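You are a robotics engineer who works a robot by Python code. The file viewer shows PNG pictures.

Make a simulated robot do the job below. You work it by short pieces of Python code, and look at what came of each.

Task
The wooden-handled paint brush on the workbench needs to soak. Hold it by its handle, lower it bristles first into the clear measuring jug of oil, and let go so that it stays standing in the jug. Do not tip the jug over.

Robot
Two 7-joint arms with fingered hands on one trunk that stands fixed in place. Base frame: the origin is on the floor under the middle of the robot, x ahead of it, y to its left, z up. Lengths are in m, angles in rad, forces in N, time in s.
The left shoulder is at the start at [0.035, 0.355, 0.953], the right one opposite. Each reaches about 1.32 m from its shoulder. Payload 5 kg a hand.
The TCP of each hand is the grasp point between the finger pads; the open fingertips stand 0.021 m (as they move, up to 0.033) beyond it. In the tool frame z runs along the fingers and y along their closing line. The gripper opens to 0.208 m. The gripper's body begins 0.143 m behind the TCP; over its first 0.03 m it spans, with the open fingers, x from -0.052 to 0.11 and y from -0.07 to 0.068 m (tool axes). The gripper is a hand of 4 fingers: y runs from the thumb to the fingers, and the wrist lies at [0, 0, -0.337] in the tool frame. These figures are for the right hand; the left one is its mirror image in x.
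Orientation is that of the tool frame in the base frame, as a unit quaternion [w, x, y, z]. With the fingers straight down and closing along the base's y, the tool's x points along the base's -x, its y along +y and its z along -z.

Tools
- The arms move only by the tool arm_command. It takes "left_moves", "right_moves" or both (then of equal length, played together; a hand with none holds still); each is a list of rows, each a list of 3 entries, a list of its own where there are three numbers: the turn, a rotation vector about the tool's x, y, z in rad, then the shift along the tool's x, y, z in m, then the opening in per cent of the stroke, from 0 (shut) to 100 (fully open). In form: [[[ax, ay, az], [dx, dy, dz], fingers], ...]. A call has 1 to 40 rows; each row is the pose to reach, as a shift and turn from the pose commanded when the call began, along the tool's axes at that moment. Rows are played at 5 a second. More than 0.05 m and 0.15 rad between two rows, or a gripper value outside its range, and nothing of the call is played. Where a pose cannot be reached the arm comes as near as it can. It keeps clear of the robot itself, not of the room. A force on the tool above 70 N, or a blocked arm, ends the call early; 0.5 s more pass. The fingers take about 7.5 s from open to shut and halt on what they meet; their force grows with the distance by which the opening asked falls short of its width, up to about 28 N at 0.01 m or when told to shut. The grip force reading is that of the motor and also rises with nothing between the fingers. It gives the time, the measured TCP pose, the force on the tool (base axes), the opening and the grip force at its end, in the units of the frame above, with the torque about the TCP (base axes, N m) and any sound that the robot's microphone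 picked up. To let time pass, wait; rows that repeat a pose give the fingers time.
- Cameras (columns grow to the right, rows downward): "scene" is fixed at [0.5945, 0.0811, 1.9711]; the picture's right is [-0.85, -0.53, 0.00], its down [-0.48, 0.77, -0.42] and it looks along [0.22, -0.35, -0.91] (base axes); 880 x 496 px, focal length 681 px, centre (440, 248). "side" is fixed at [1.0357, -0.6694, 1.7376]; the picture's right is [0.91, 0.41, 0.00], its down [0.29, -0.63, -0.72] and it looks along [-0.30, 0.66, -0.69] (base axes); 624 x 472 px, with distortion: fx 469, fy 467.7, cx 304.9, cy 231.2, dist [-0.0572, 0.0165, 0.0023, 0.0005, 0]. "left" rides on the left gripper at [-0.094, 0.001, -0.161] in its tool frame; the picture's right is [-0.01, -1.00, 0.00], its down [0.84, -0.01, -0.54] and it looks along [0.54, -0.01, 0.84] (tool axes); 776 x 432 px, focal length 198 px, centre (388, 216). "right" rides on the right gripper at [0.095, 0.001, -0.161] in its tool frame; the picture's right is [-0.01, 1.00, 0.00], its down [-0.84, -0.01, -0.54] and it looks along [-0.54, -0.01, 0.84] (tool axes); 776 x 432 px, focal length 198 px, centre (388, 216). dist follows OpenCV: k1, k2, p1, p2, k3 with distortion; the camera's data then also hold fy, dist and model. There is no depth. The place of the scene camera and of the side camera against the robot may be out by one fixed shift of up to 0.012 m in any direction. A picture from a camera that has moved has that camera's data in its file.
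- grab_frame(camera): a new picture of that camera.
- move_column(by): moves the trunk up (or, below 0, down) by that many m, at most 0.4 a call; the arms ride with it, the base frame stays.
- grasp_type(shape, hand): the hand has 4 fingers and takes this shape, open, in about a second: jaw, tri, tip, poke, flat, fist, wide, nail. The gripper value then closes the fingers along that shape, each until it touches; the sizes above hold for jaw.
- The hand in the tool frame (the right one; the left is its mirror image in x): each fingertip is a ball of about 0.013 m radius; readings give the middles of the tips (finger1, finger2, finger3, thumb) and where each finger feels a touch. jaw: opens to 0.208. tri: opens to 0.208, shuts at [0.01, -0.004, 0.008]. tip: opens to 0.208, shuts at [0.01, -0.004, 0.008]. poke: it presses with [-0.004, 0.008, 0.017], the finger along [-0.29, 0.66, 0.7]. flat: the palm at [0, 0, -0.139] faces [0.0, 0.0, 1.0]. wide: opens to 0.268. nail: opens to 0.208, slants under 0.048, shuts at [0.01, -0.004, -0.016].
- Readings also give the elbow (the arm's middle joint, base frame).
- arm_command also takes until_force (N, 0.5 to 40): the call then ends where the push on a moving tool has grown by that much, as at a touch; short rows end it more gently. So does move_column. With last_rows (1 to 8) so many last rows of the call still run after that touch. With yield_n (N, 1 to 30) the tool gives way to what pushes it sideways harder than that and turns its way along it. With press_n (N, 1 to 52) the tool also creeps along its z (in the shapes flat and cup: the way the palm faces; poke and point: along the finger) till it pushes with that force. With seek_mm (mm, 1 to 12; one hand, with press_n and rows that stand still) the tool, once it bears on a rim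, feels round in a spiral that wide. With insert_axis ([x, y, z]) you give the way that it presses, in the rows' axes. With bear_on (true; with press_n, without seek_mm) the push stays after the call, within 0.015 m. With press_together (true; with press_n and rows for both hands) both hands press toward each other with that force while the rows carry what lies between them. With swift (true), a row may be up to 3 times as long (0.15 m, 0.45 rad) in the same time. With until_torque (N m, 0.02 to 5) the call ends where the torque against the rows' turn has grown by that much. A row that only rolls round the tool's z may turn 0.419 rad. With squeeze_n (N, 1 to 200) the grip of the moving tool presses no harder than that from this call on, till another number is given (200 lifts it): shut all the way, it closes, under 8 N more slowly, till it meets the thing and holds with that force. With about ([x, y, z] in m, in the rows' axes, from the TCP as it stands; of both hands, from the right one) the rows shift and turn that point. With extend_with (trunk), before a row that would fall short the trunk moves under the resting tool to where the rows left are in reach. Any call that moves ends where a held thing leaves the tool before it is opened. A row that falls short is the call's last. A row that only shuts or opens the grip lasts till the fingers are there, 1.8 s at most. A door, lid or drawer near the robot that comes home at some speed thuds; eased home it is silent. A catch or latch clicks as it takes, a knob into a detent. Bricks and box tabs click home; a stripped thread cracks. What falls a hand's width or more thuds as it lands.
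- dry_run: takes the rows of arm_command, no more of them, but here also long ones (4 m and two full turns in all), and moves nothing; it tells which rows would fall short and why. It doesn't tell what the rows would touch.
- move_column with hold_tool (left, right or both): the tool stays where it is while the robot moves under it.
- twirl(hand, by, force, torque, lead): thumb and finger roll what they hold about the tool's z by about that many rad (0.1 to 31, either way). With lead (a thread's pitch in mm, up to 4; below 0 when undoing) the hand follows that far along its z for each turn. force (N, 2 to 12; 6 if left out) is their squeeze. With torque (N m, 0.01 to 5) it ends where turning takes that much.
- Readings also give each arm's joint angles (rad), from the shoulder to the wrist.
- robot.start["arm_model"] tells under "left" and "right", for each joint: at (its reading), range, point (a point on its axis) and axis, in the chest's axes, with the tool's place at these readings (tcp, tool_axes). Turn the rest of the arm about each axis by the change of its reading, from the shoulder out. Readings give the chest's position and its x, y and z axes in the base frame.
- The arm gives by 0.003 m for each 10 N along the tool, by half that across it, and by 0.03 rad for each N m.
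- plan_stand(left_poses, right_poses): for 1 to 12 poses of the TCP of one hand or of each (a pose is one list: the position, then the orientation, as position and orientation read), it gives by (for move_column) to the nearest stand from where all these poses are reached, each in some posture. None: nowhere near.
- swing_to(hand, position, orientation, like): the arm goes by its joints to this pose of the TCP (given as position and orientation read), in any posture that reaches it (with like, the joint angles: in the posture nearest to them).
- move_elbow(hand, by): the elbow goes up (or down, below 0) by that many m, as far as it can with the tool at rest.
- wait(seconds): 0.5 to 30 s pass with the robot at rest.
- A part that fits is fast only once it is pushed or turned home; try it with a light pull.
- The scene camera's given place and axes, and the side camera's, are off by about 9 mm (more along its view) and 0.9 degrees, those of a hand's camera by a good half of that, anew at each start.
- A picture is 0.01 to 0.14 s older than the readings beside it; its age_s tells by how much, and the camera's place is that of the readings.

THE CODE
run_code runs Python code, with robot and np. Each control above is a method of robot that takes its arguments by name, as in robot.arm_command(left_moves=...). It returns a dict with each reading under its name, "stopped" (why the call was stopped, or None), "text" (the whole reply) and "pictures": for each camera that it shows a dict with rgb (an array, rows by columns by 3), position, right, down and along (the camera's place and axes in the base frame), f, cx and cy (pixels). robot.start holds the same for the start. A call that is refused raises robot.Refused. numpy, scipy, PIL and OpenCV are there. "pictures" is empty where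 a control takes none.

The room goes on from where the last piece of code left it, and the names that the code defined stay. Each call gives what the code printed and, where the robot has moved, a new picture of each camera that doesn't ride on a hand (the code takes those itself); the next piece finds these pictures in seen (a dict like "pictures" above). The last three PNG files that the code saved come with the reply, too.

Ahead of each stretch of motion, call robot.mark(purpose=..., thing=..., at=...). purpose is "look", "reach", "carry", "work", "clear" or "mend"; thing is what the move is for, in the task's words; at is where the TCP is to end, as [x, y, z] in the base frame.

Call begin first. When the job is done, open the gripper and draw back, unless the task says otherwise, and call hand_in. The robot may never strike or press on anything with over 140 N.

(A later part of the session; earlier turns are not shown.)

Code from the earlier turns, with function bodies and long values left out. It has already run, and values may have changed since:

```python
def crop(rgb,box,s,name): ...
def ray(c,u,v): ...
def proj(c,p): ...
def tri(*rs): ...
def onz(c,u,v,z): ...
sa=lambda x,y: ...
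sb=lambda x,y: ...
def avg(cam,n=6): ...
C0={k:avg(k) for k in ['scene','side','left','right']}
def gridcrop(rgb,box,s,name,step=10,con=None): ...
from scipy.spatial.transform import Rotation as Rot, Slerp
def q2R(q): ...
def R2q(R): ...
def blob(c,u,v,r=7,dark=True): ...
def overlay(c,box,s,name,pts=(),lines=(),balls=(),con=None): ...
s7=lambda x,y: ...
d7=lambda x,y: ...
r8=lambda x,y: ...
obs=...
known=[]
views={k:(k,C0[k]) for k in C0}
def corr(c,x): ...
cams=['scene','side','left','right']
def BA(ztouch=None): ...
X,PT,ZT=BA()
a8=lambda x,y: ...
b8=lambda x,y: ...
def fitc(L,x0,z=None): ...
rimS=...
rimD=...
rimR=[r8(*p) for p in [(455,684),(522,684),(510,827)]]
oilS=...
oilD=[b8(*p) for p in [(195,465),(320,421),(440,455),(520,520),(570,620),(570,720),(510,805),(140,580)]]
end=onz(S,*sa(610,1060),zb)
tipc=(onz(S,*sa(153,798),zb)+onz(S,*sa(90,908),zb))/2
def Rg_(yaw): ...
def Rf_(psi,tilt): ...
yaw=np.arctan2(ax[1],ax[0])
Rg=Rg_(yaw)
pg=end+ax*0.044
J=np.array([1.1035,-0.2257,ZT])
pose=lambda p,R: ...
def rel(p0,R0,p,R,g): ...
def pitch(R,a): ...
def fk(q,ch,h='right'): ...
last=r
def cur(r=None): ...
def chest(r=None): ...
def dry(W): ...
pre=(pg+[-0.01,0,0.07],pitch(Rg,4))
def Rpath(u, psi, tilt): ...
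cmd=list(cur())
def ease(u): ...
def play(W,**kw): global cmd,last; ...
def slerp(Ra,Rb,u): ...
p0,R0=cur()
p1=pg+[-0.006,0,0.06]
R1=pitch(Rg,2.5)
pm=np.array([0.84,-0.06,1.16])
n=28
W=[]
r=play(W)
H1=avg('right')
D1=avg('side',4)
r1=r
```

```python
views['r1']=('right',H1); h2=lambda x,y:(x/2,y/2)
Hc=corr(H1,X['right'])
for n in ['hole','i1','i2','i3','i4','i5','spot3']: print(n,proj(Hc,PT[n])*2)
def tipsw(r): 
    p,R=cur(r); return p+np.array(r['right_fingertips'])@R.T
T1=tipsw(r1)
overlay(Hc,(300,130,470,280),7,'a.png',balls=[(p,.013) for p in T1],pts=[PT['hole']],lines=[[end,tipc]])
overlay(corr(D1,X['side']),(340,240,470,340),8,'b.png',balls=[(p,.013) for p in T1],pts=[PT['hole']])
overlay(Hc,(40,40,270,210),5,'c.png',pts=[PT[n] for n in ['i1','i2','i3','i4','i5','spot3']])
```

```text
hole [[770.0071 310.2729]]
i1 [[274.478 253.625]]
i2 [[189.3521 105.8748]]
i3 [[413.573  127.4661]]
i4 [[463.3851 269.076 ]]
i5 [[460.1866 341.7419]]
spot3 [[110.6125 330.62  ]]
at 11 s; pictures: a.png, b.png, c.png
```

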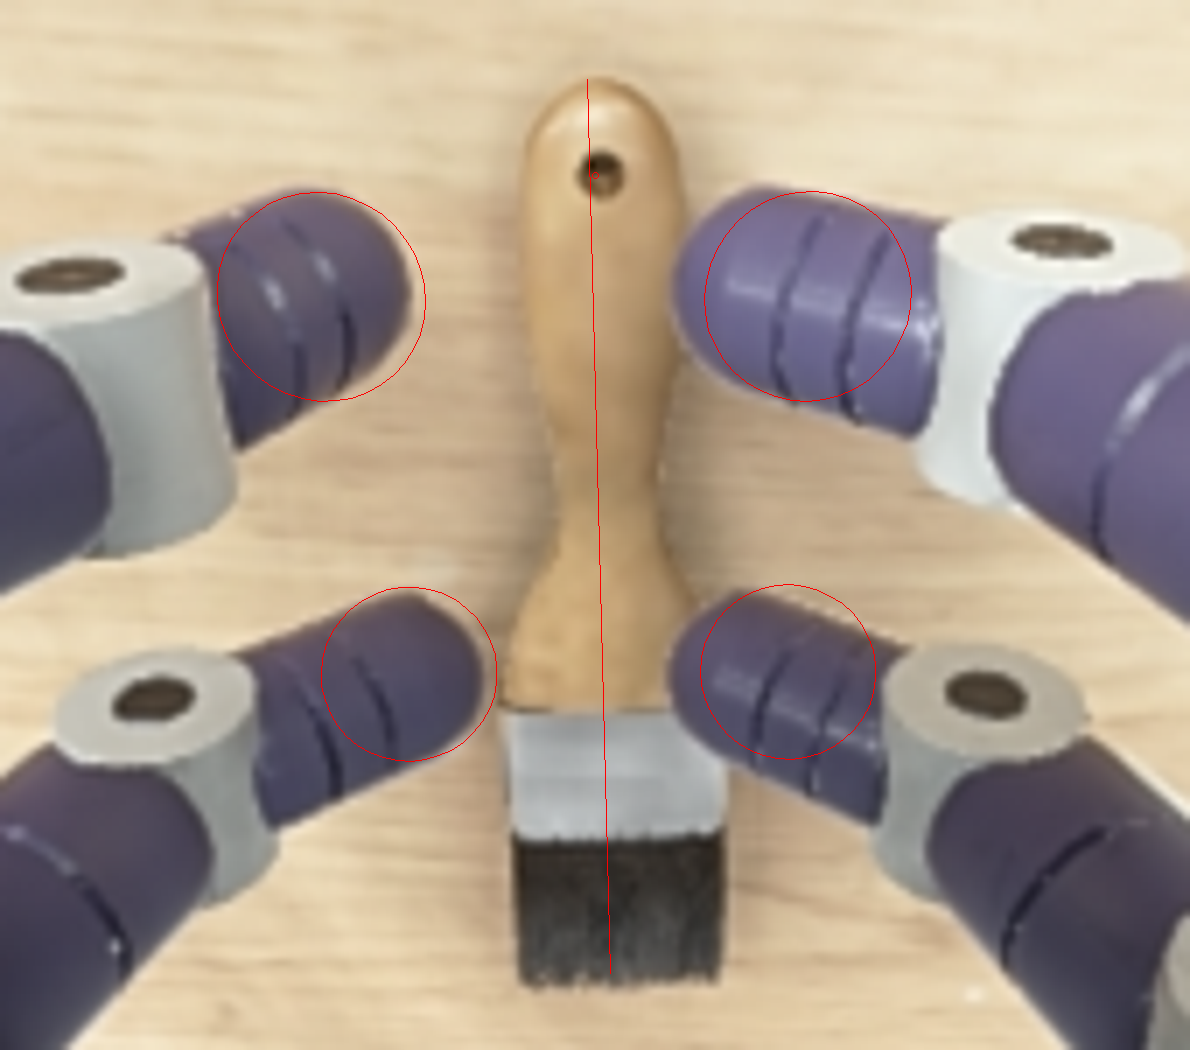

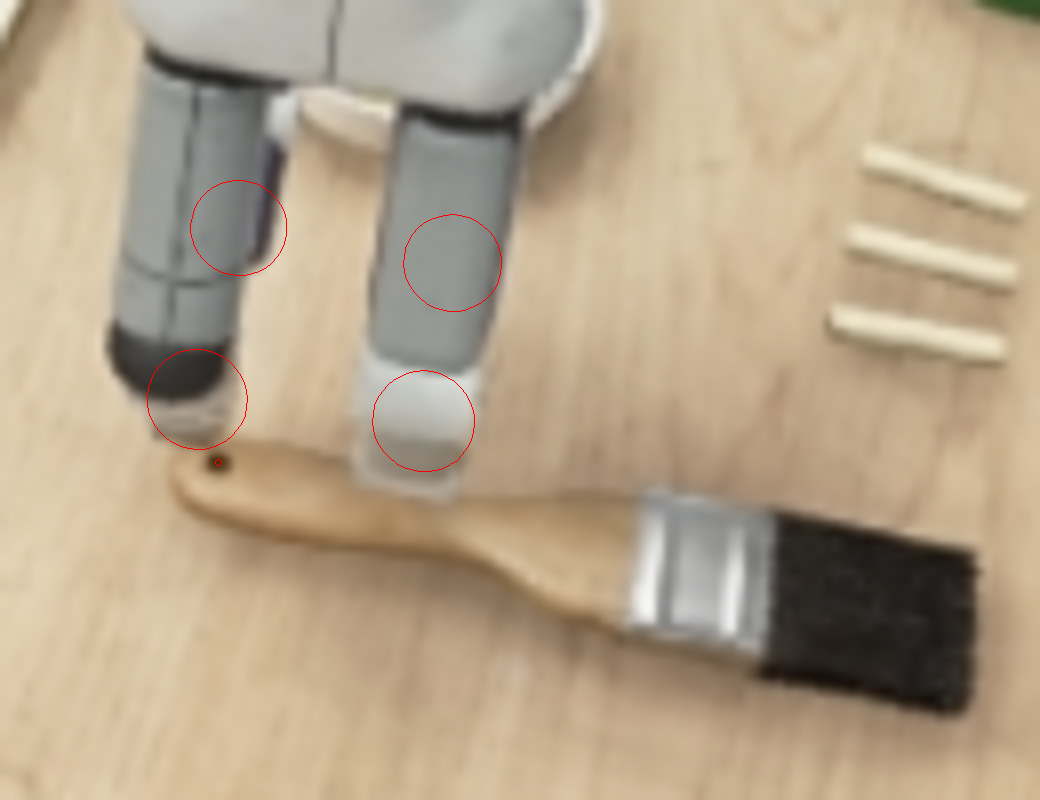

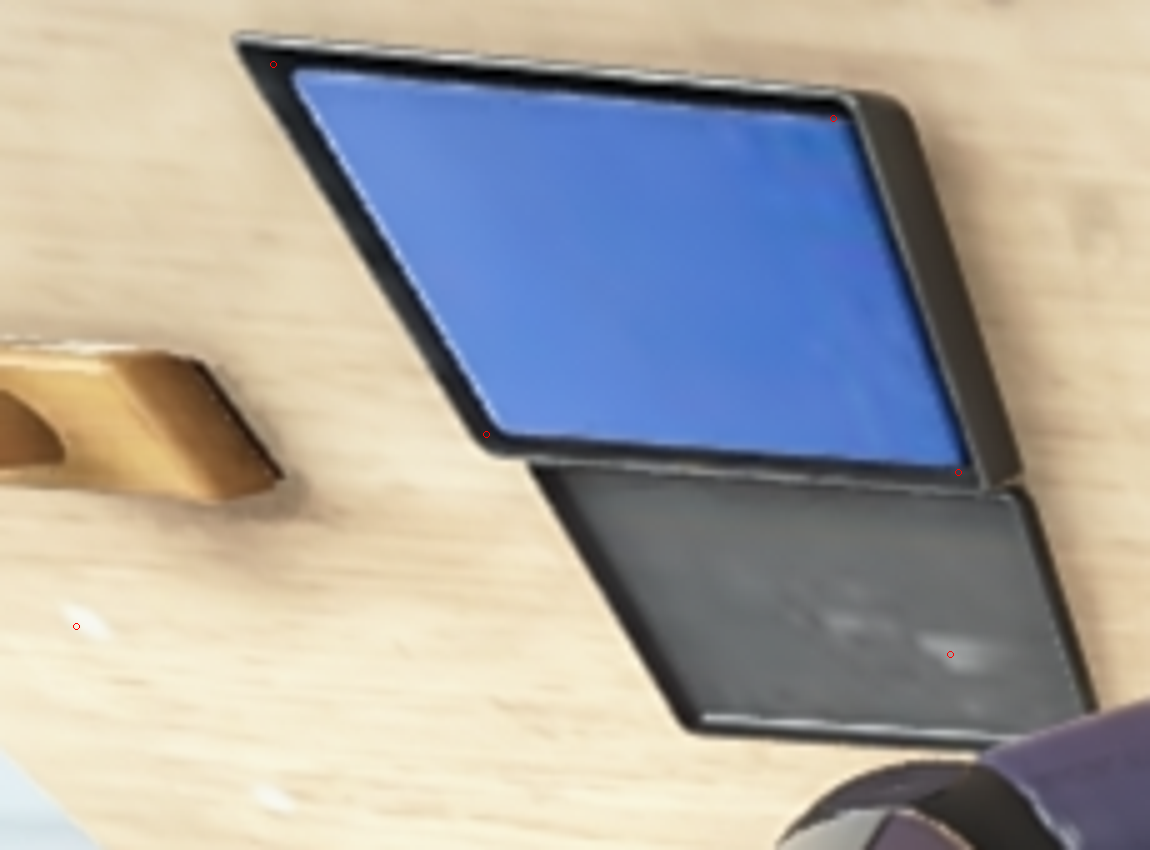

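```python
e7=lambda x,y:(300+x/7,130+y/7); c5=lambda x,y:(40+x/5,40+y/5)
obs+=[('r1','hole',e7(601,174)),('r1','i1',c5(500,434)),('r1','i2',c5(289,69)),('r1','i3',c5(843,118)),('r1','i4',c5(965,467)),('r1','i5',c5(952,650)),('r1','spot3',c5(87,621))]
for p,uv in zip(T1,[(783,292),(763,675),(398,675),(308,295)]): known.append(('r1',p,np.array(e7(*uv))))
X,PT,ZT=BA(); print(X,PT['hole'])
C={k:corr(C0[k],X[k]) for k in cams}; Hc=corr(H1,X['right']); S,D=C['scene'],C['side']
zb=ZT+0.0075
end=onz(Hc,*e7(601,77),zb); tipc=onz(Hc,*e7(620,980),zb+0.003); tipc[2]=zb
ax=(tipc-end);Lb=np.linalg.norm(ax);ax/=Lb;nn=np.cross([0,0,1],ax); print(end,tipc,Lb,np.degrees(np.arctan2(ax[1],ax[0])))
for p in [(550,102),(652,102),(530,140),(674,140),(522,190),(683,190),(521,280),(535,390),(672,390),(555,470),(660,470),(558,530),(660,530),(503,712)]:
    q=onz(Hc,*e7(*p),zb)-end; print(p,round(q@ax,4),round(q@nn,4))
rim=fitc([(C['scene'],p) for p in rimS]+[(C['side'],p) for p in rimD]+[(C['right'],p) for p in rimR[2:]],[1.08,-0.21,1.04,0.055])
oil=fitc([(C['scene'],p) for p in oilS]+[(C['side'],p) for p in oilD],[1.08,-0.21,0.92,0.045])
print(robot.dry_run(right_moves=[[[0,0,0],[0,0,0],24]])['text']);print(T1)
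```

```text
rms 0.4708135750240329 max 1.6525355152364796 ztable 0.8828957742504122 +- 0.0015086518755104317
{'scene': array([ 0.0033, -0.003 , -0.0015, -0.005 ,  0.0025,  0.0135]), 'side': array([0.0028, 0.0055, 0.0055, 0.0024, 0.0087, 0.0005]), 'left': array([-0.0039, -0.0044,  0.0033,  0.0057, -0.0005,  0.0047]), 'right': array([ 0.0043,  0.0042,  0.0007, -0.0004,  0.0063, -0.0021])} [ 0.9045 -0.0121  0.8967]
[ 0.8904 -0.0138  0.8904] [1.1123 0.0207 0.8904] 0.2245797843080524 8.850683936517747
(550, 102) 0.0039 -0.0087
(652, 102) 0.0042 0.0085
(530, 140) 0.0102 -0.0124
(674, 140) 0.0107 0.0123
(522, 190) 0.0189 -0.0143
(683, 190) 0.0194 0.014
(521, 280) 0.0355 -0.0154
(535, 390) 0.0576 -0.0139
(672, 390) 0.058 0.0123
(555, 470) 0.0752 -0.0108
(660, 470) 0.0755 0.0101
(558, 530) 0.0892 -0.0108
(660, 530) 0.0896 0.0101
(503, 712) 0.1371 -0.025
[ 1.1033 -0.2233  1.0265  0.0588] 0.001431789011842509
[ 1.103  -0.2228  0.9081  0.0492] 0.0008903426848121399
every row is in reach
right fingertips at the last pose, as now bent (base frame): [[0.895, 0.012, 0.965], [0.952, 0.02, 0.968], [0.961, -0.036, 0.968], [0.904, -0.051, 0.964]]
[[ 0.8951  0.0116  0.9647]
 [ 0.9524  0.0209  0.9672]
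 [ 0.9605 -0.0349  0.9671]
 [ 0.9039 -0.0493  0.9638]]
at 11 s; pictures: scene, side
```

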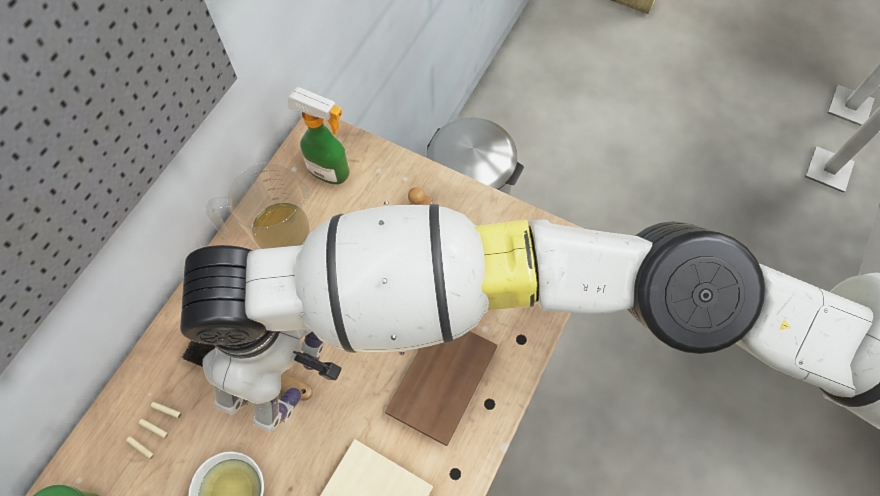

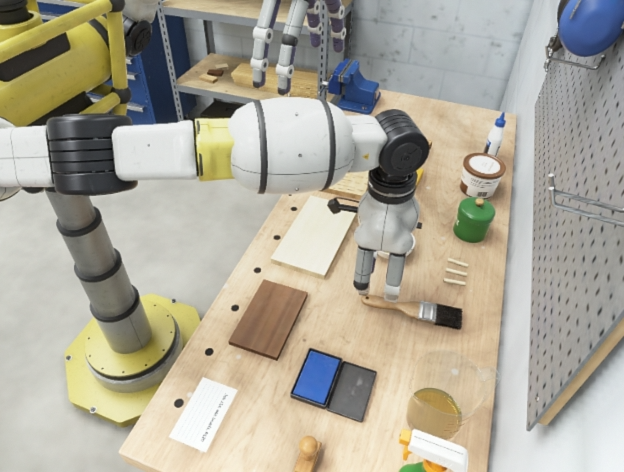

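```python
yaw=np.arctan2(ax[1],ax[0]); Rg=Rg_(yaw); J=np.array([1.1032,-0.2231,ZT])
pg=end+ax*0.041; pg[2]=ZT+0.021
pa,Ra=cmd; pb=pg+[0,0,0.014]; Rb=pitch(Rg,0.6)
n=7; W=[]
for i in range(1,n+1):
    u=ease(i/n); p=pa+(pb-pa)*u; W.append((p,slerp(Ra,Rb,u),24+3*min(1,i/2)))
print(dry([w[:2] for w in W]+[(pg,Rb)]))
robot.mark(purpose='reach',thing='handle of the paint brush',at=[float(v) for v in pg])
r=play(W)
def tipinfo(r):
    T=tipsw(r); print('tips s,n,height',np.stack([(T-end)@ax,(T-end)@nn,T[:,2]-ZT],1))
tipinfo(r)
H2=avg('right',3); Hc=corr(H2,X['right'])
overlay(Hc,(290,120,480,300),6,'a.png',balls=[(p,.013) for p in tipsw(r)],pts=[PT['hole']],lines=[[end,tipc]])
```

```text
every row is in reach
stopped: None
time: 12.9
right_position: [0.9295, -0.0084, 0.9179]
right_orientation: [0.005, -0.078, 0.997, 0.001]
right_force: [-0.2, 0.5, -0.8]
right_torque: [-0.08, 0.06, 0.0]
right_opening: 0.0565
right_grip_force: 0.0
right_shape: jaw
right_fingertips: [[0.0286, 0.0416, 0.0075], [-0.0289, 0.0417, 0.0083], [-0.0285, -0.0409, 0.0081], [0.0287, -0.0414, 0.0085]]
right_joint angles: [1.709, -0.178, -2.089, 0.452, 2.117, -1.461, -1.162]
right_elbow: [0.516, -0.2326, 1.2823]
right joints allow a turn about the tool's z of: [4.189, -1.745]
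trunk travel left (down, up): [-0.612, 0.009]
chest position: [-0.0001, -0.0004, 1.2349]
chest axes: [[1.0, 0.0001, 0.0004], [-0.0001, 1.0, 0.0001], [-0.0004, -0.0001, 1.0]]
err [-0.0014 -0.0009  0.    ] [0.0011 0.0005 0.0017]
tips s,n,height [[ 0.0109  0.0409  0.0273]
 [ 0.0684  0.0411  0.027 ]
 [ 0.0681 -0.0415  0.0271]
 [ 0.0109 -0.0421  0.0262]]
at 13 s; pictures: scene, side, a.png
```

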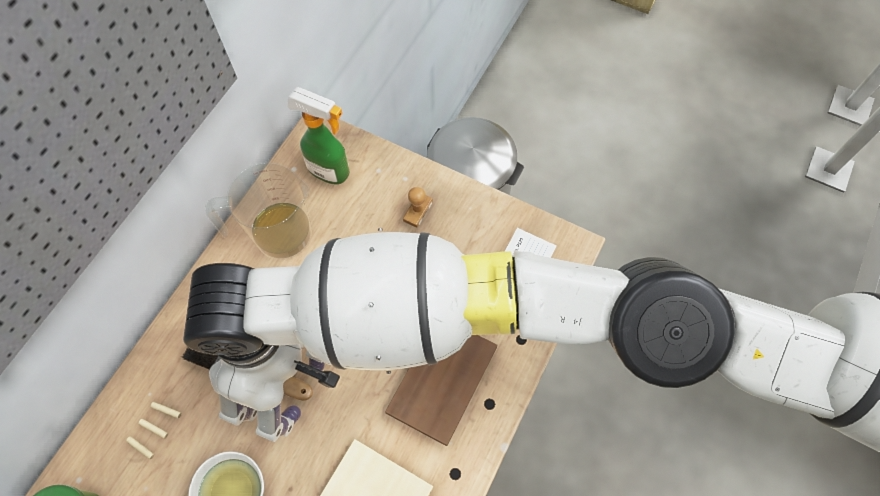

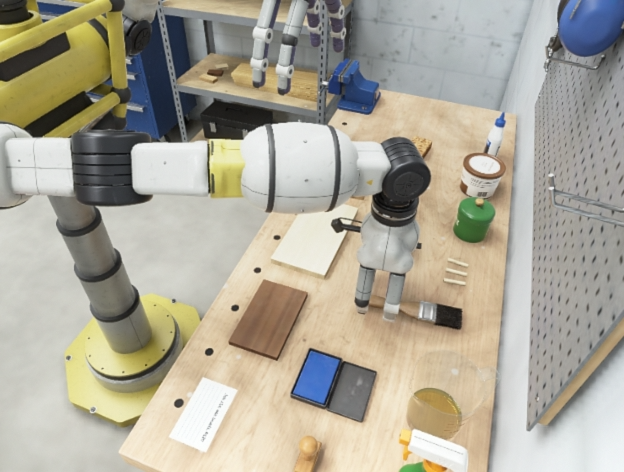

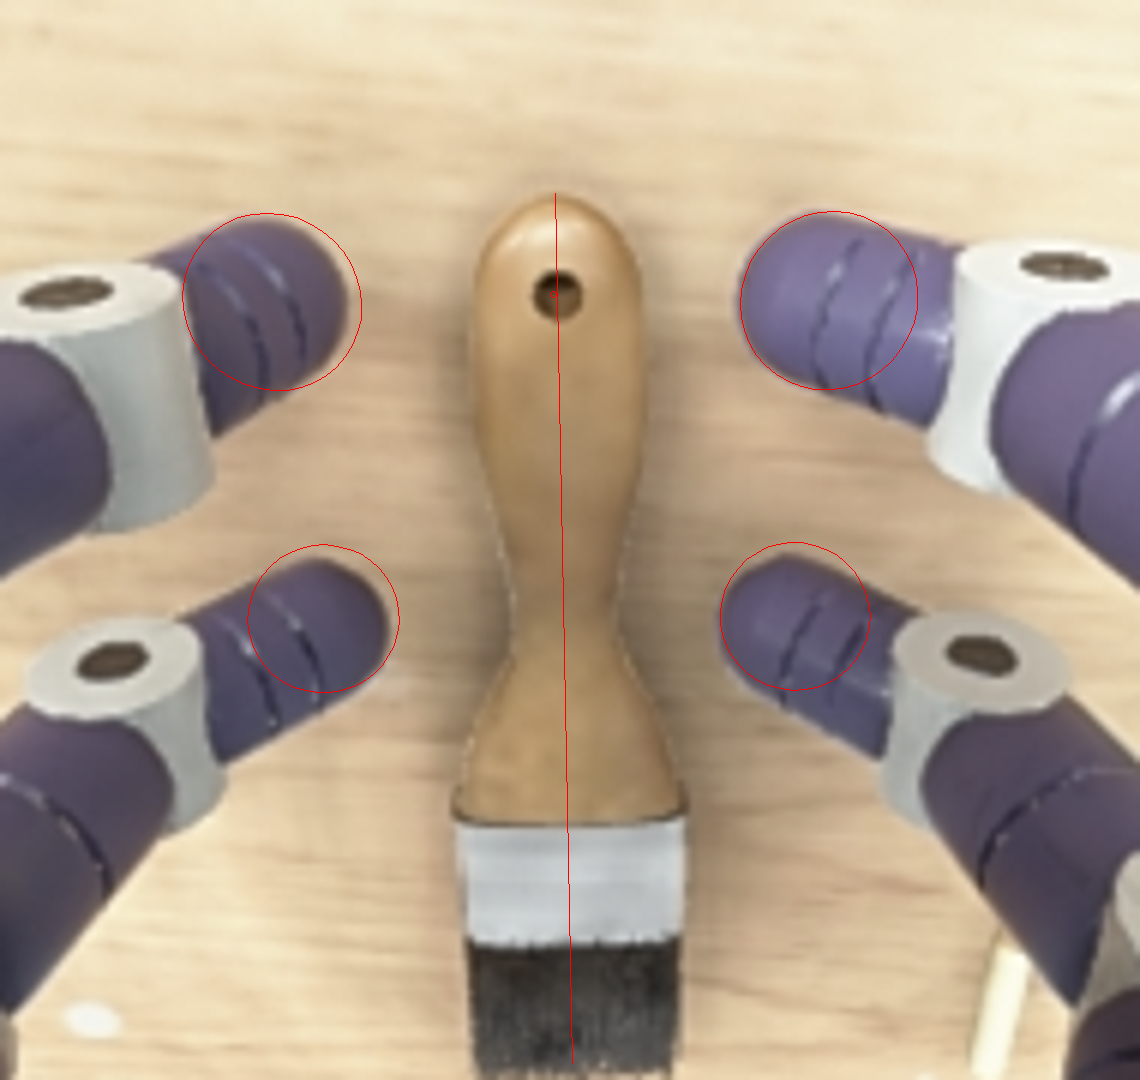

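```python
pa,Ra=cmd
W=[(pa+(nn*0.0012+ax*0.0005)*min(1,d/0.008)+[0,0,-d],Ra,27) for d in [0.004,0.008,0.011,0.0125,0.0135,0.0145,0.0155,0.0165,0.0175,0.0185,0.0195,0.0205]]
r=play(W,until_force=3)
tipinfo(r)
```

```text
stopped: stopped in row 10 (right hand): the force on the tool changed by as much as was asked; the commanded pose now lies on the row's line, as far along as the tool got
time: 15.3
right_position: [0.9291, -0.0073, 0.9036]
right_orientation: [0.004, -0.079, 0.997, -0.002]
right_force: [-0.2, -0.2, 1.6]
right_torque: [0.0, 0.04, 0.05]
right_opening: 0.0561
right_grip_force: 0.0
right_shape: jaw
right_fingertips: [[0.0286, 0.0416, 0.0075], [-0.0289, 0.0417, 0.0083], [-0.0285, -0.0409, 0.0081], [0.0287, -0.0414, 0.0085]]
right_touch: [[0.0366, 0.0384, 0.0234], -, -, -]
right_joint angles: [1.691, -0.178, -2.084, 0.454, 2.1, -1.45, -1.159]
right_elbow: [0.5164, -0.2318, 1.2747]
right joints allow a turn about the tool's z of: [4.189, -1.745]
trunk travel left (down, up): [-0.612, 0.009]
chest position: [-0.0002, -0.0003, 1.2349]
chest axes: [[1.0, 0.0, 0.0005], [0.0, 1.0, 0.0], [-0.0005, 0.0, 1.0]]
stopped in row 10 (right hand): the force on the tool changed by as much as was asked; the commanded pose now lies on the row's line, as far along as the tool got
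err [-0.0021 -0.0011  0.0062] [-0.005   0.0021  0.0036]
tips s,n,height [[ 0.0106  0.0419  0.0128]
 [ 0.0681  0.0422  0.0124]
 [ 0.068  -0.0404  0.013 ]
 [ 0.0108 -0.0411  0.0122]]
at 15 s; pictures: scene, side
```

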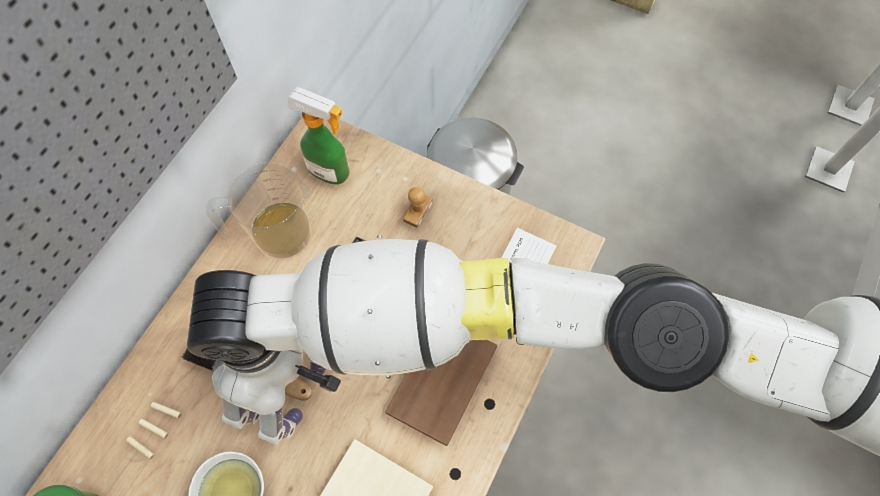

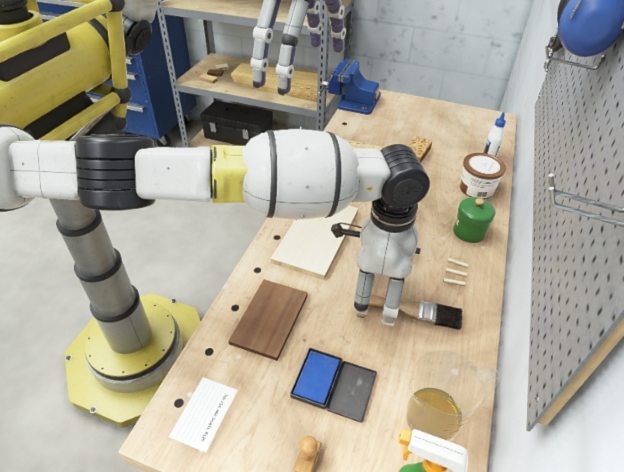

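```python
cmd=[np.r_[W[-1][0][:2],cur()[0][2]],Ra]
r=play([(cmd[0],cmd[1],0)]*3,squeeze_n=16)
tipinfo(r)
H3=avg('right',3); Hc=corr(H3,X['right']); r3=r
overlay(Hc,(290,120,480,310),6,'a.png',balls=[(p,.013) for p in tipsw(r)],pts=[PT['hole']],lines=[[end,tipc]])
```

```text
stopped: None
time: 18.0
right_position: [0.9305, -0.0072, 0.9083]
right_orientation: [0.005, -0.079, 0.997, -0.002]
right_force: [0.1, 1.8, 10.7]
right_mean force: [-0.12, 0.43, 3.55]
right_torque: [0.04, 0.11, 0.03]
right_opening: 0.0116
right_grip_force: 12.7
right_shape: jaw
right_fingertips: [[0.0289, 0.0127, 0.005], [-0.029, 0.0163, 0.0068], [-0.0294, -0.0161, 0.0069], [0.0303, -0.0104, 0.0055]]
right_touch: [-, [-0.0232, 0.0124, 0.0201], [-0.0224, -0.0116, 0.02], [0.0291, -0.0057, 0.0131]]
right_joint angles: [1.695, -0.18, -2.082, 0.447, 2.101, -1.456, -1.162]
right_elbow: [0.5137, -0.2327, 1.2776]
right joints allow a turn about the tool's z of: [4.189, -1.745]
trunk travel left (down, up): [-0.612, 0.009]
chest position: [-0.0016, 0.0006, 1.2359]
chest axes: [[1.0, 0.0001, 0.001], [-0.0001, 1.0, 0.0], [-0.001, 0.0, 1.0]]
err [-0.0007 -0.001   0.0047] [-0.0048  0.0001  0.0036]
tips s,n,height [[ 0.0118  0.0129  0.0201]
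 [ 0.0697  0.0167  0.0188]
 [ 0.0702 -0.0157  0.0189]
 [ 0.0104 -0.0102  0.0197]]
at 18 s; pictures: scene, side, a.png
```

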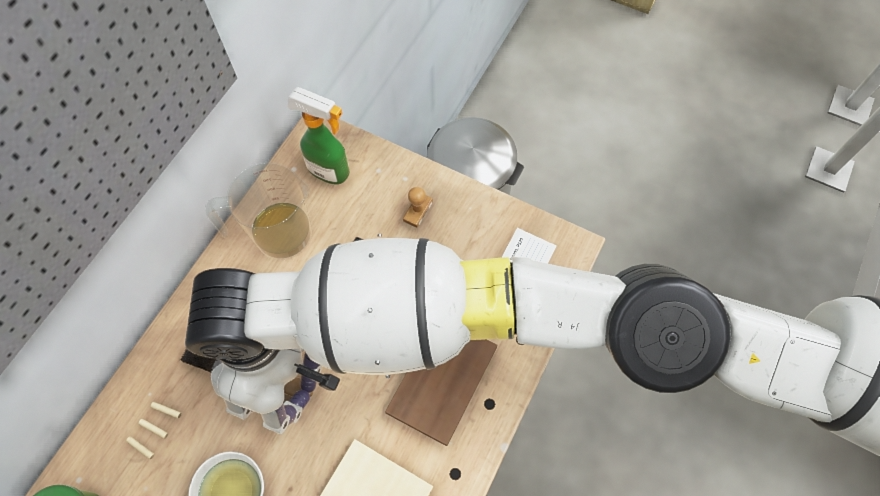

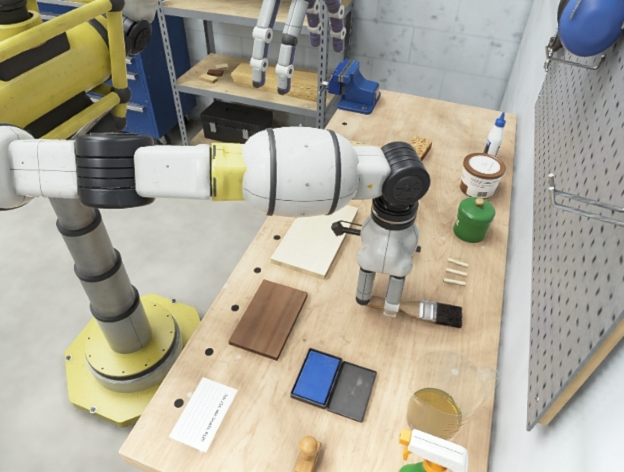

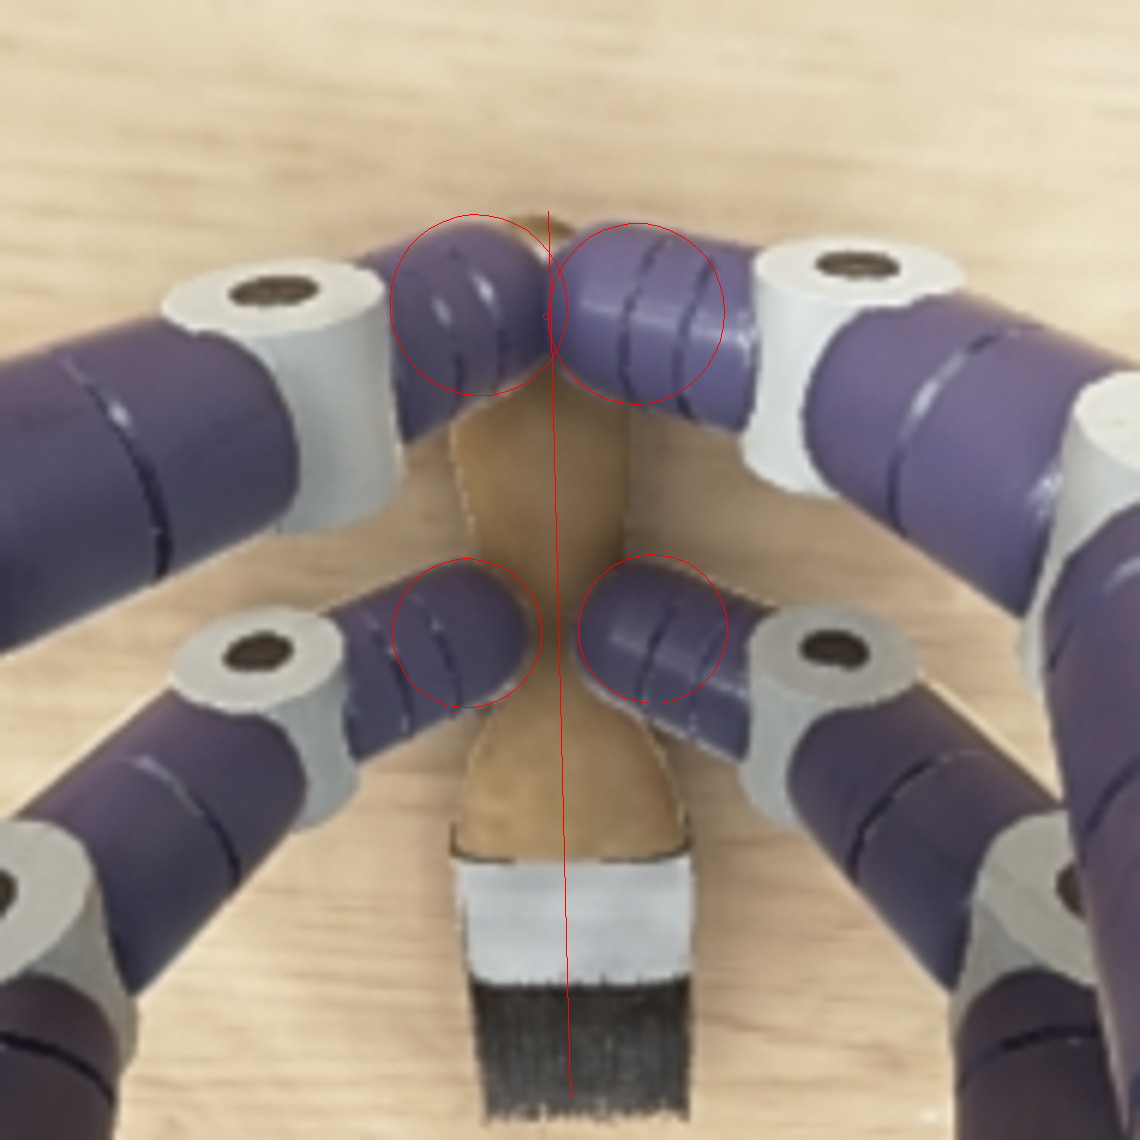

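```python
ph=end+ax*0.066; ph[2]=0.985; Rh=pitch(Rg,9)
robot.mark(purpose='mend',thing='handle of the paint brush',at=[float(v) for v in ph])
pa,Ra=cmd
W=[(pa,Ra,22)]
n=6
for i in range(1,n+1):
    u=ease(i/n); p=pa+(ph-pa)*np.array([u*u,u*u,u]); W.append((p,slerp(Ra,Rh,u),22+2*i))
print(dry([w[:2] for w in W]))
r=play(W)
if not r['stopped']:
    r=robot.grasp_type(shape='nail',hand='right'); last=r; print(r['text'])
    tipinfo(r)
H4=avg('right',3); Hc=corr(H4,X['right']); r4=r
overlay(Hc,(0,0,776,432),2,'a.png',balls=[(p,.013) for p in tipsw(r)],pts=[PT['hole']])
overlay(Hc,(340,90,440,270),6,'b.png',pts=[PT['hole']],lines=[[end,tipc]])
```

```text
every row is in reach
stopped: None
time: 21.2
right_position: [0.9543, -0.0044, 0.9849]
right_orientation: [0.076, -0.076, 0.994, 0.004]
right_force: [-1.4, 0.2, 0.2]
right_torque: [-0.02, 0.03, 0.02]
right_opening: 0.0701
right_grip_force: 0.1
right_shape: jaw
right_fingertips: [[0.0299, 0.0477, 0.0085], [-0.0288, 0.0484, 0.008], [-0.0288, -0.0482, 0.0089], [0.0299, -0.048, 0.008]]
right_joint angles: [1.827, -0.096, -2.077, 0.66, 2.068, -1.34, -1.051]
right_elbow: [0.5131, -0.2752, 1.3426]
right joints allow a turn about the tool's z of: [4.189, -1.92]
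trunk travel left (down, up): [-0.612, 0.009]
chest position: [0.0003, -0.0, 1.233]
chest axes: [[1.0, 0.0, 0.0003], [0.0, 1.0, 0.0], [-0.0003, 0.0, 1.0]]
err [-0.0013 -0.0008 -0.0001] [-0.0043  0.0041 -0.0021]
time: 22.1
left_position: [0.6406, 0.2141, 1.3101]
left_orientation: [0.003, 0.051, 0.999, -0.001]
left_force: [-0.4, -0.8, -0.9]
left_torque: [0.01, -0.01, 0.0]
left_opening: 0.2077
left_grip_force: 0.0
left_shape: jaw
left_fingertips: [[-0.029, 0.1172, 0.0086], [0.0294, 0.1169, 0.0076], [0.028, -0.1171, 0.0081], [-0.0284, -0.1165, 0.0083]]
left_joint angles: [2.763, 0.232, -2.559, 1.536, -0.398, 1.405, -1.108]
left_elbow: [0.2338, 0.4523, 1.689]
right_position: [0.9542, -0.0046, 0.9844]
right_orientation: [0.077, -0.076, 0.994, 0.004]
right_force: [0.1, 1.3, -0.9]
right_torque: [0.0, 0.01, 0.01]
right_opening: 0.1946
right_grip_force: 0.0
right_shape: nail
right_fingertips: [[0.0294, 0.117, 0.0091], [-0.0284, 0.1161, 0.0082], [-0.0291, -0.1163, 0.0093], [0.03, -0.1138, 0.009]]
right_joint angles: [1.829, -0.094, -2.077, 0.663, 2.068, -1.337, -1.049]
right_elbow: [0.5112, -0.2755, 1.348]
trunk travel left (down, up): [-0.612, 0.009]
chest position: [0.0002, -0.0, 1.2331]
chest axes: [[1.0, 0.0, 0.0004], [0.0, 1.0, 0.0], [-0.0004, 0.0, 1.0]]
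tips s,n,height [[ 0.0371  0.1163  0.0876]
 [ 0.094   0.1153  0.0973]
 [ 0.0944 -0.1171  0.0972]
 [ 0.036  -0.1145  0.0884]]
at 22 s; pictures: scene, side, a.png, b.png
```

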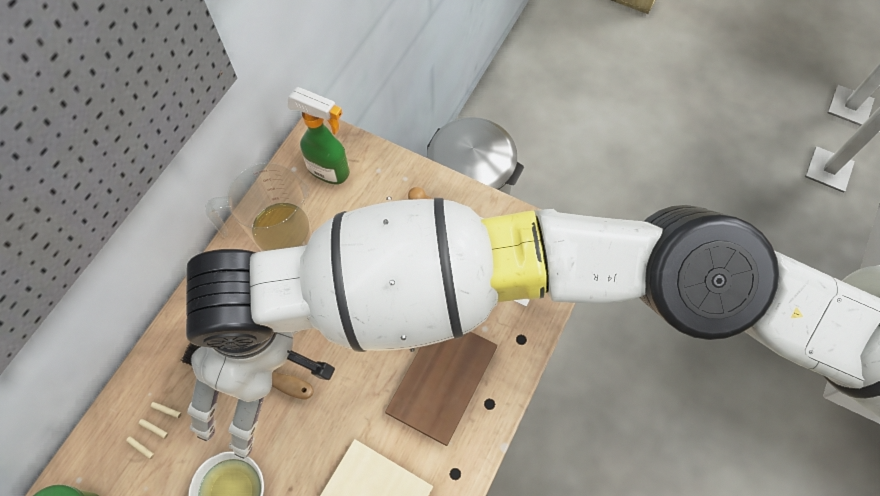

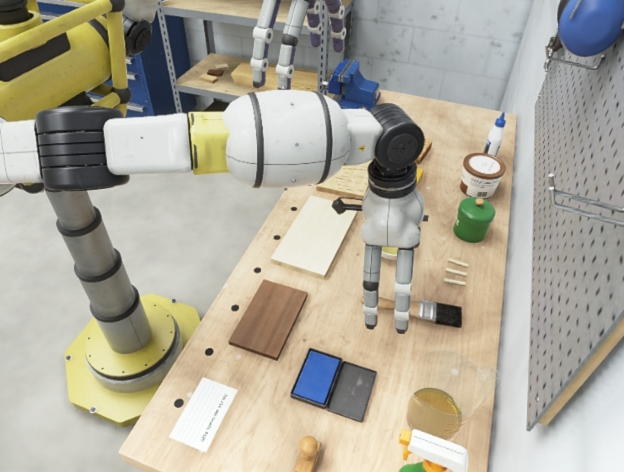

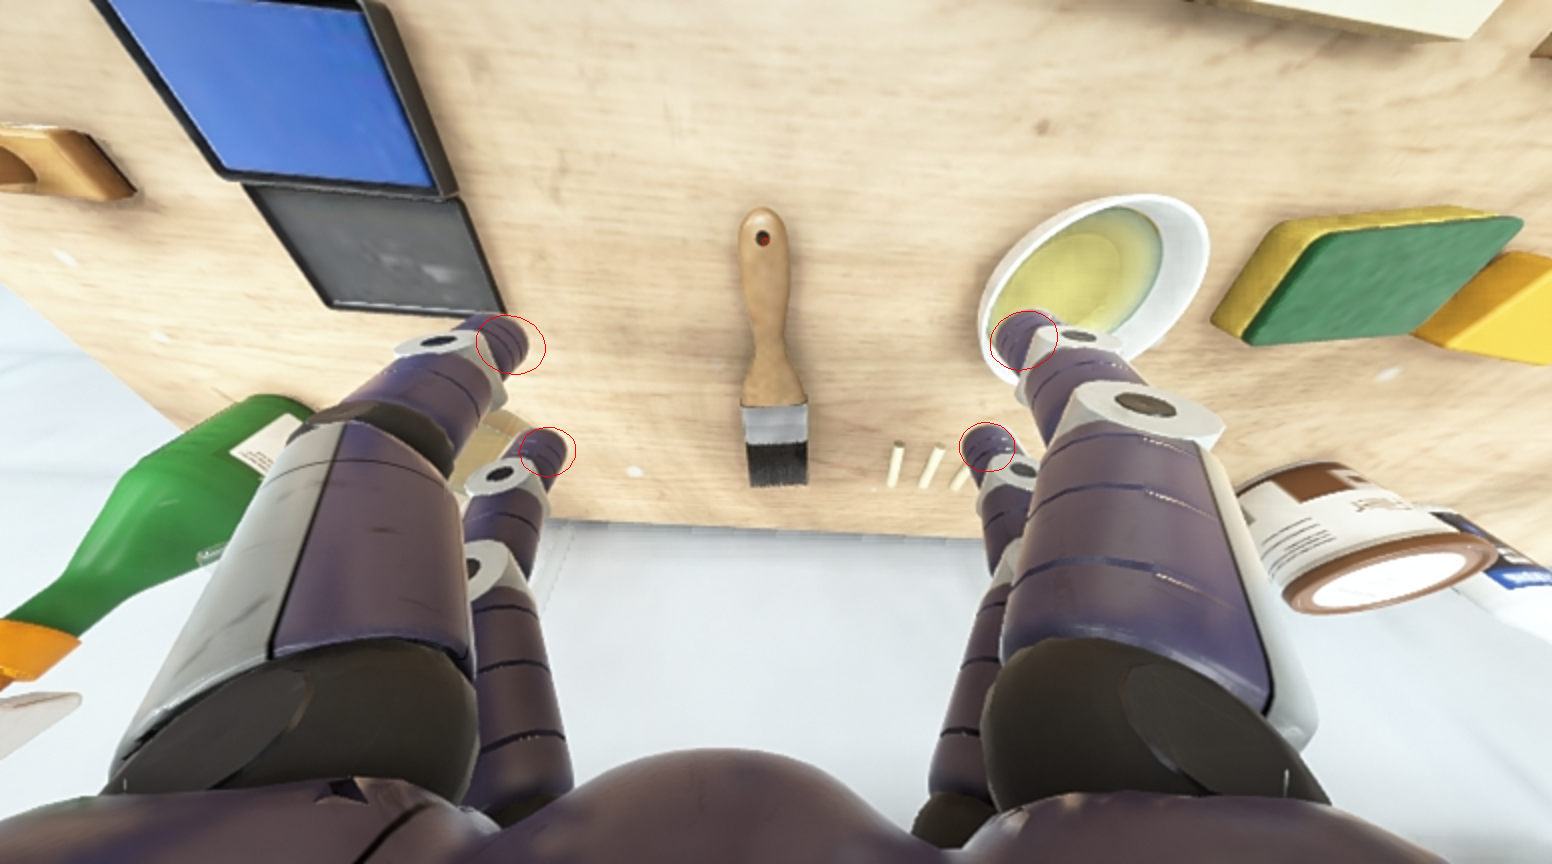

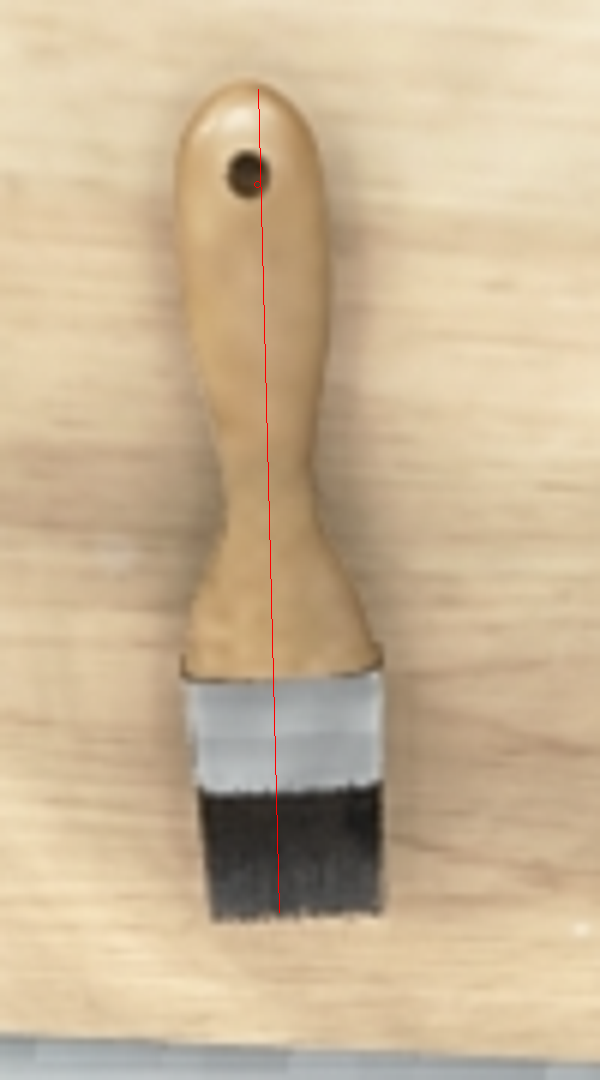

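```python
f6=lambda x,y:(340+x/6,90+y/6)
print('check spot',proj(Hc,PT['spot'])*2,np.array(blob(H4,317,236,7,False))*2, proj(Hc,PT['i5'])*2)
end=onz(Hc,*f6(247,80),zb); tipc=onz(Hc,*f6(297,912),zb+0.003); tipc[2]=zb
ax=(tipc-end);print(np.linalg.norm(ax));ax/=np.linalg.norm(ax);nn=np.cross([0,0,1],ax); yaw=np.arctan2(ax[1],ax[0]); Rg=Rg_(yaw); print(end,np.degrees(yaw))
pa,Ra=cmd; pb=end+ax*0.070; pb[2]=0.968; Rb=pitch(Rg,8)
robot.mark(purpose='reach',thing='handle of the paint brush',at=[float(pb[0]),float(pb[1]),0.90])
n=28; W=[(pa+(pb-pa)*ease(i/n),slerp(Ra,Rb,ease(i/n)),100-79*min(1,i/(n-1))) for i in range(1,n+1)]
r=play(W); tipinfo(r)
H5=avg('right',3); Hc=corr(H5,X['right']); r5=r
overlay(Hc,(188,60,588,330),4,'a.png',balls=[(p,.013) for p in tipsw(r)],lines=[[end,tipc]])
```

```text
check spot [[633.8356 472.5111]] [634.6841 471.6757] [[437.6243 275.2533]]
0.2229663909791607
[ 0.8891 -0.0161  0.8904] 10.799585400637367
stopped: None
time: 29.7
right_position: [0.9557, -0.0042, 0.9676]
right_orientation: [0.071, -0.091, 0.993, 0.005]
right_force: [0.4, 0.2, 0.6]
right_torque: [-0.02, -0.01, -0.04]
right_opening: 0.0435
right_grip_force: 0.1
right_shape: nail
right_fingertips: [[0.0283, 0.0338, -0.0158], [-0.0295, 0.034, -0.0158], [-0.0297, -0.0351, -0.0161], [0.0299, -0.0356, -0.0143]]
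right_joint angles: [1.798, -0.105, -2.065, 0.627, 2.056, -1.342, -1.098]
right_elbow: [0.5131, -0.2727, 1.3307]
right joints allow a turn about the tool's z of: [4.189, -1.92]
trunk travel left (down, up): [-0.612, 0.009]
chest position: [0.0002, -0.0, 1.2331]
chest axes: [[1.0, 0.0, 0.0004], [0.0, 1.0, 0.0], [-0.0004, 0.0, 1.0]]
err [-0.0022 -0.0012 -0.0004] [-0.0024 -0.0034 -0.0059]
tips s,n,height [[ 0.0376  0.0332  0.0962]
 [ 0.0948  0.0331  0.1044]
 [ 0.0946 -0.036   0.105 ]
 [ 0.0358 -0.0362  0.0947]]
at 30 s; pictures: scene, side, a.png
```

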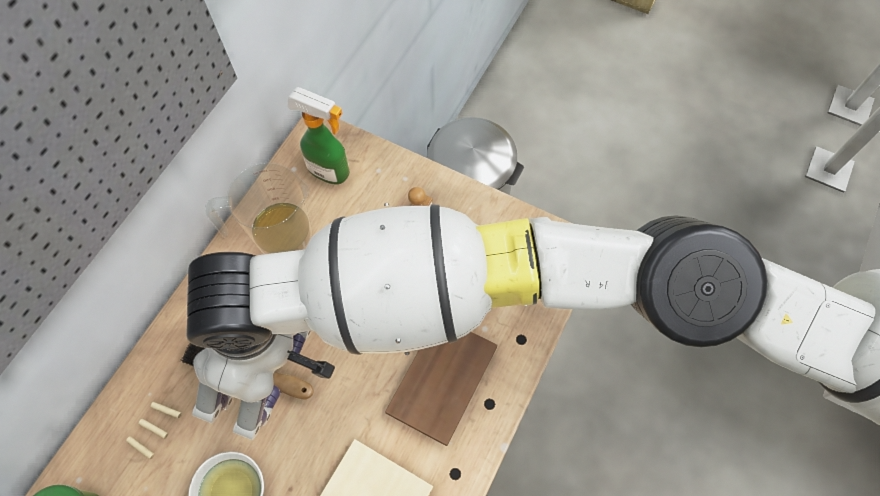

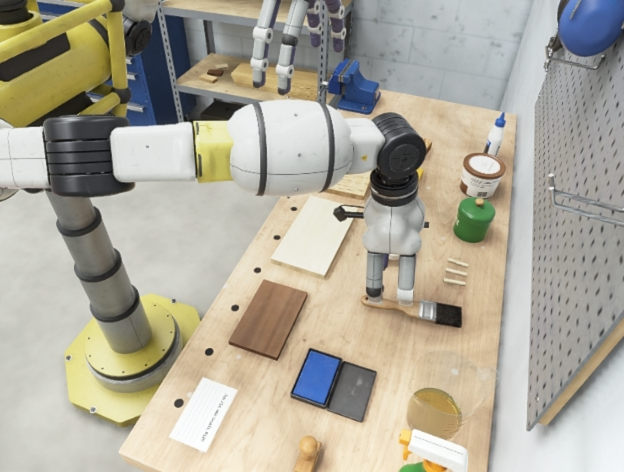

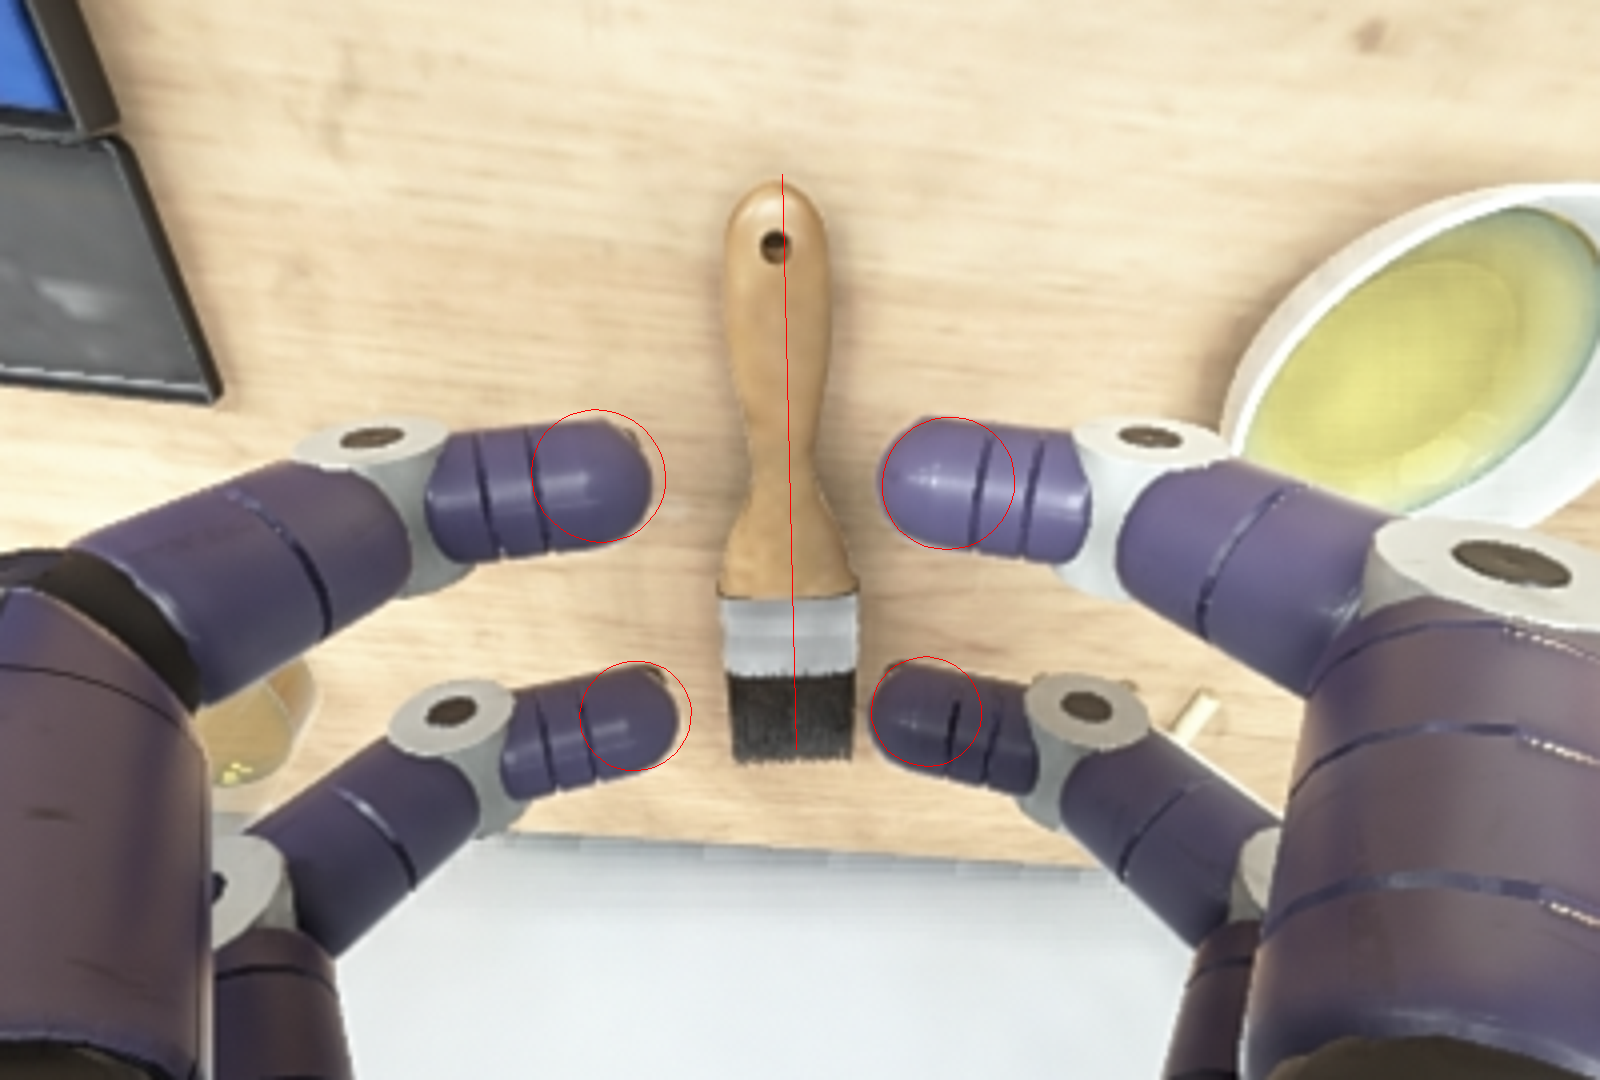

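```python
g4=lambda x,y:(188+x/4,60+y/4)
e2=onz(Hc,*g4(776,181),zb); t2=onz(Hc,*g4(793,759),zb+0.003); t2[2]=zb
end=(end+e2)/2; tipc=(tipc+t2)/2
ax=(tipc-end);print(np.linalg.norm(ax));ax/=np.linalg.norm(ax);nn=np.cross([0,0,1],ax); yaw=np.arctan2(ax[1],ax[0]); Rg=Rg_(yaw); print(end,np.degrees(yaw))
pa,Ra=cmd; pb=end+ax*0.0435+nn*0.001; pb[2]=0.8875; Rb=pitch(Rg,0.2)
robot.mark(purpose='reach',thing='handle of the paint brush',at=[float(pb[0]),float(pb[1]),0.881])
n=9; W=[]
for i in range(1,n+1):
    u=ease(i/n); v=ease(min(1,i/7)); W.append((pa+(pb-pa)*np.array([v,v,u]),slerp(Ra,Rb,u),21))
print(dry([w[:2] for w in W]+[(pb-[0,0,.01],Rb)]))
r=play(W); tipinfo(r)
H6=avg('right',3); Hc=corr(H6,X['right']); r6=r
overlay(Hc,(268,130,508,340),5,'a.png',balls=[(p,.013) for p in tipsw(r)],lines=[[end,tipc]])
```

```text
0.22358435262842594
[ 0.8899 -0.0168  0.8904] 10.82072992764356
every row is in reach
stopped: None
time: 32.0
right_position: [0.9314, -0.0087, 0.8862]
right_orientation: [0.0, -0.092, 0.996, 0.0]
right_force: [0.2, -0.3, -1.2]
right_torque: [0.02, 0.01, -0.02]
right_opening: 0.0435
right_grip_force: 0.1
right_shape: nail
right_fingertips: [[0.0293, 0.0349, -0.0159], [-0.0295, 0.034, -0.0158], [-0.0297, -0.0351, -0.0161], [0.0299, -0.0356, -0.0143]]
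right_joint angles: [1.66, -0.19, -2.068, 0.41, 2.082, -1.454, -1.208]
right_elbow: [0.5133, -0.2252, 1.2601]
right joints allow a turn about the tool's z of: [4.189, -1.745]
trunk travel left (down, up): [-0.612, 0.009]
chest position: [-0.0002, -0.0002, 1.2346]
chest axes: [[1.0, 0.0, 0.0002], [0.0, 1.0, 0.0], [-0.0002, 0.0, 1.0]]
err [-0.0011 -0.0011 -0.0013] [-0.0006  0.0034 -0.0046]
tips s,n,height [[ 0.0131  0.0352  0.0192]
 [ 0.0719  0.034   0.0191]
 [ 0.0718 -0.0351  0.0194]
 [ 0.0122 -0.0353  0.0176]]
at 32 s; pictures: scene, side, a.png
```

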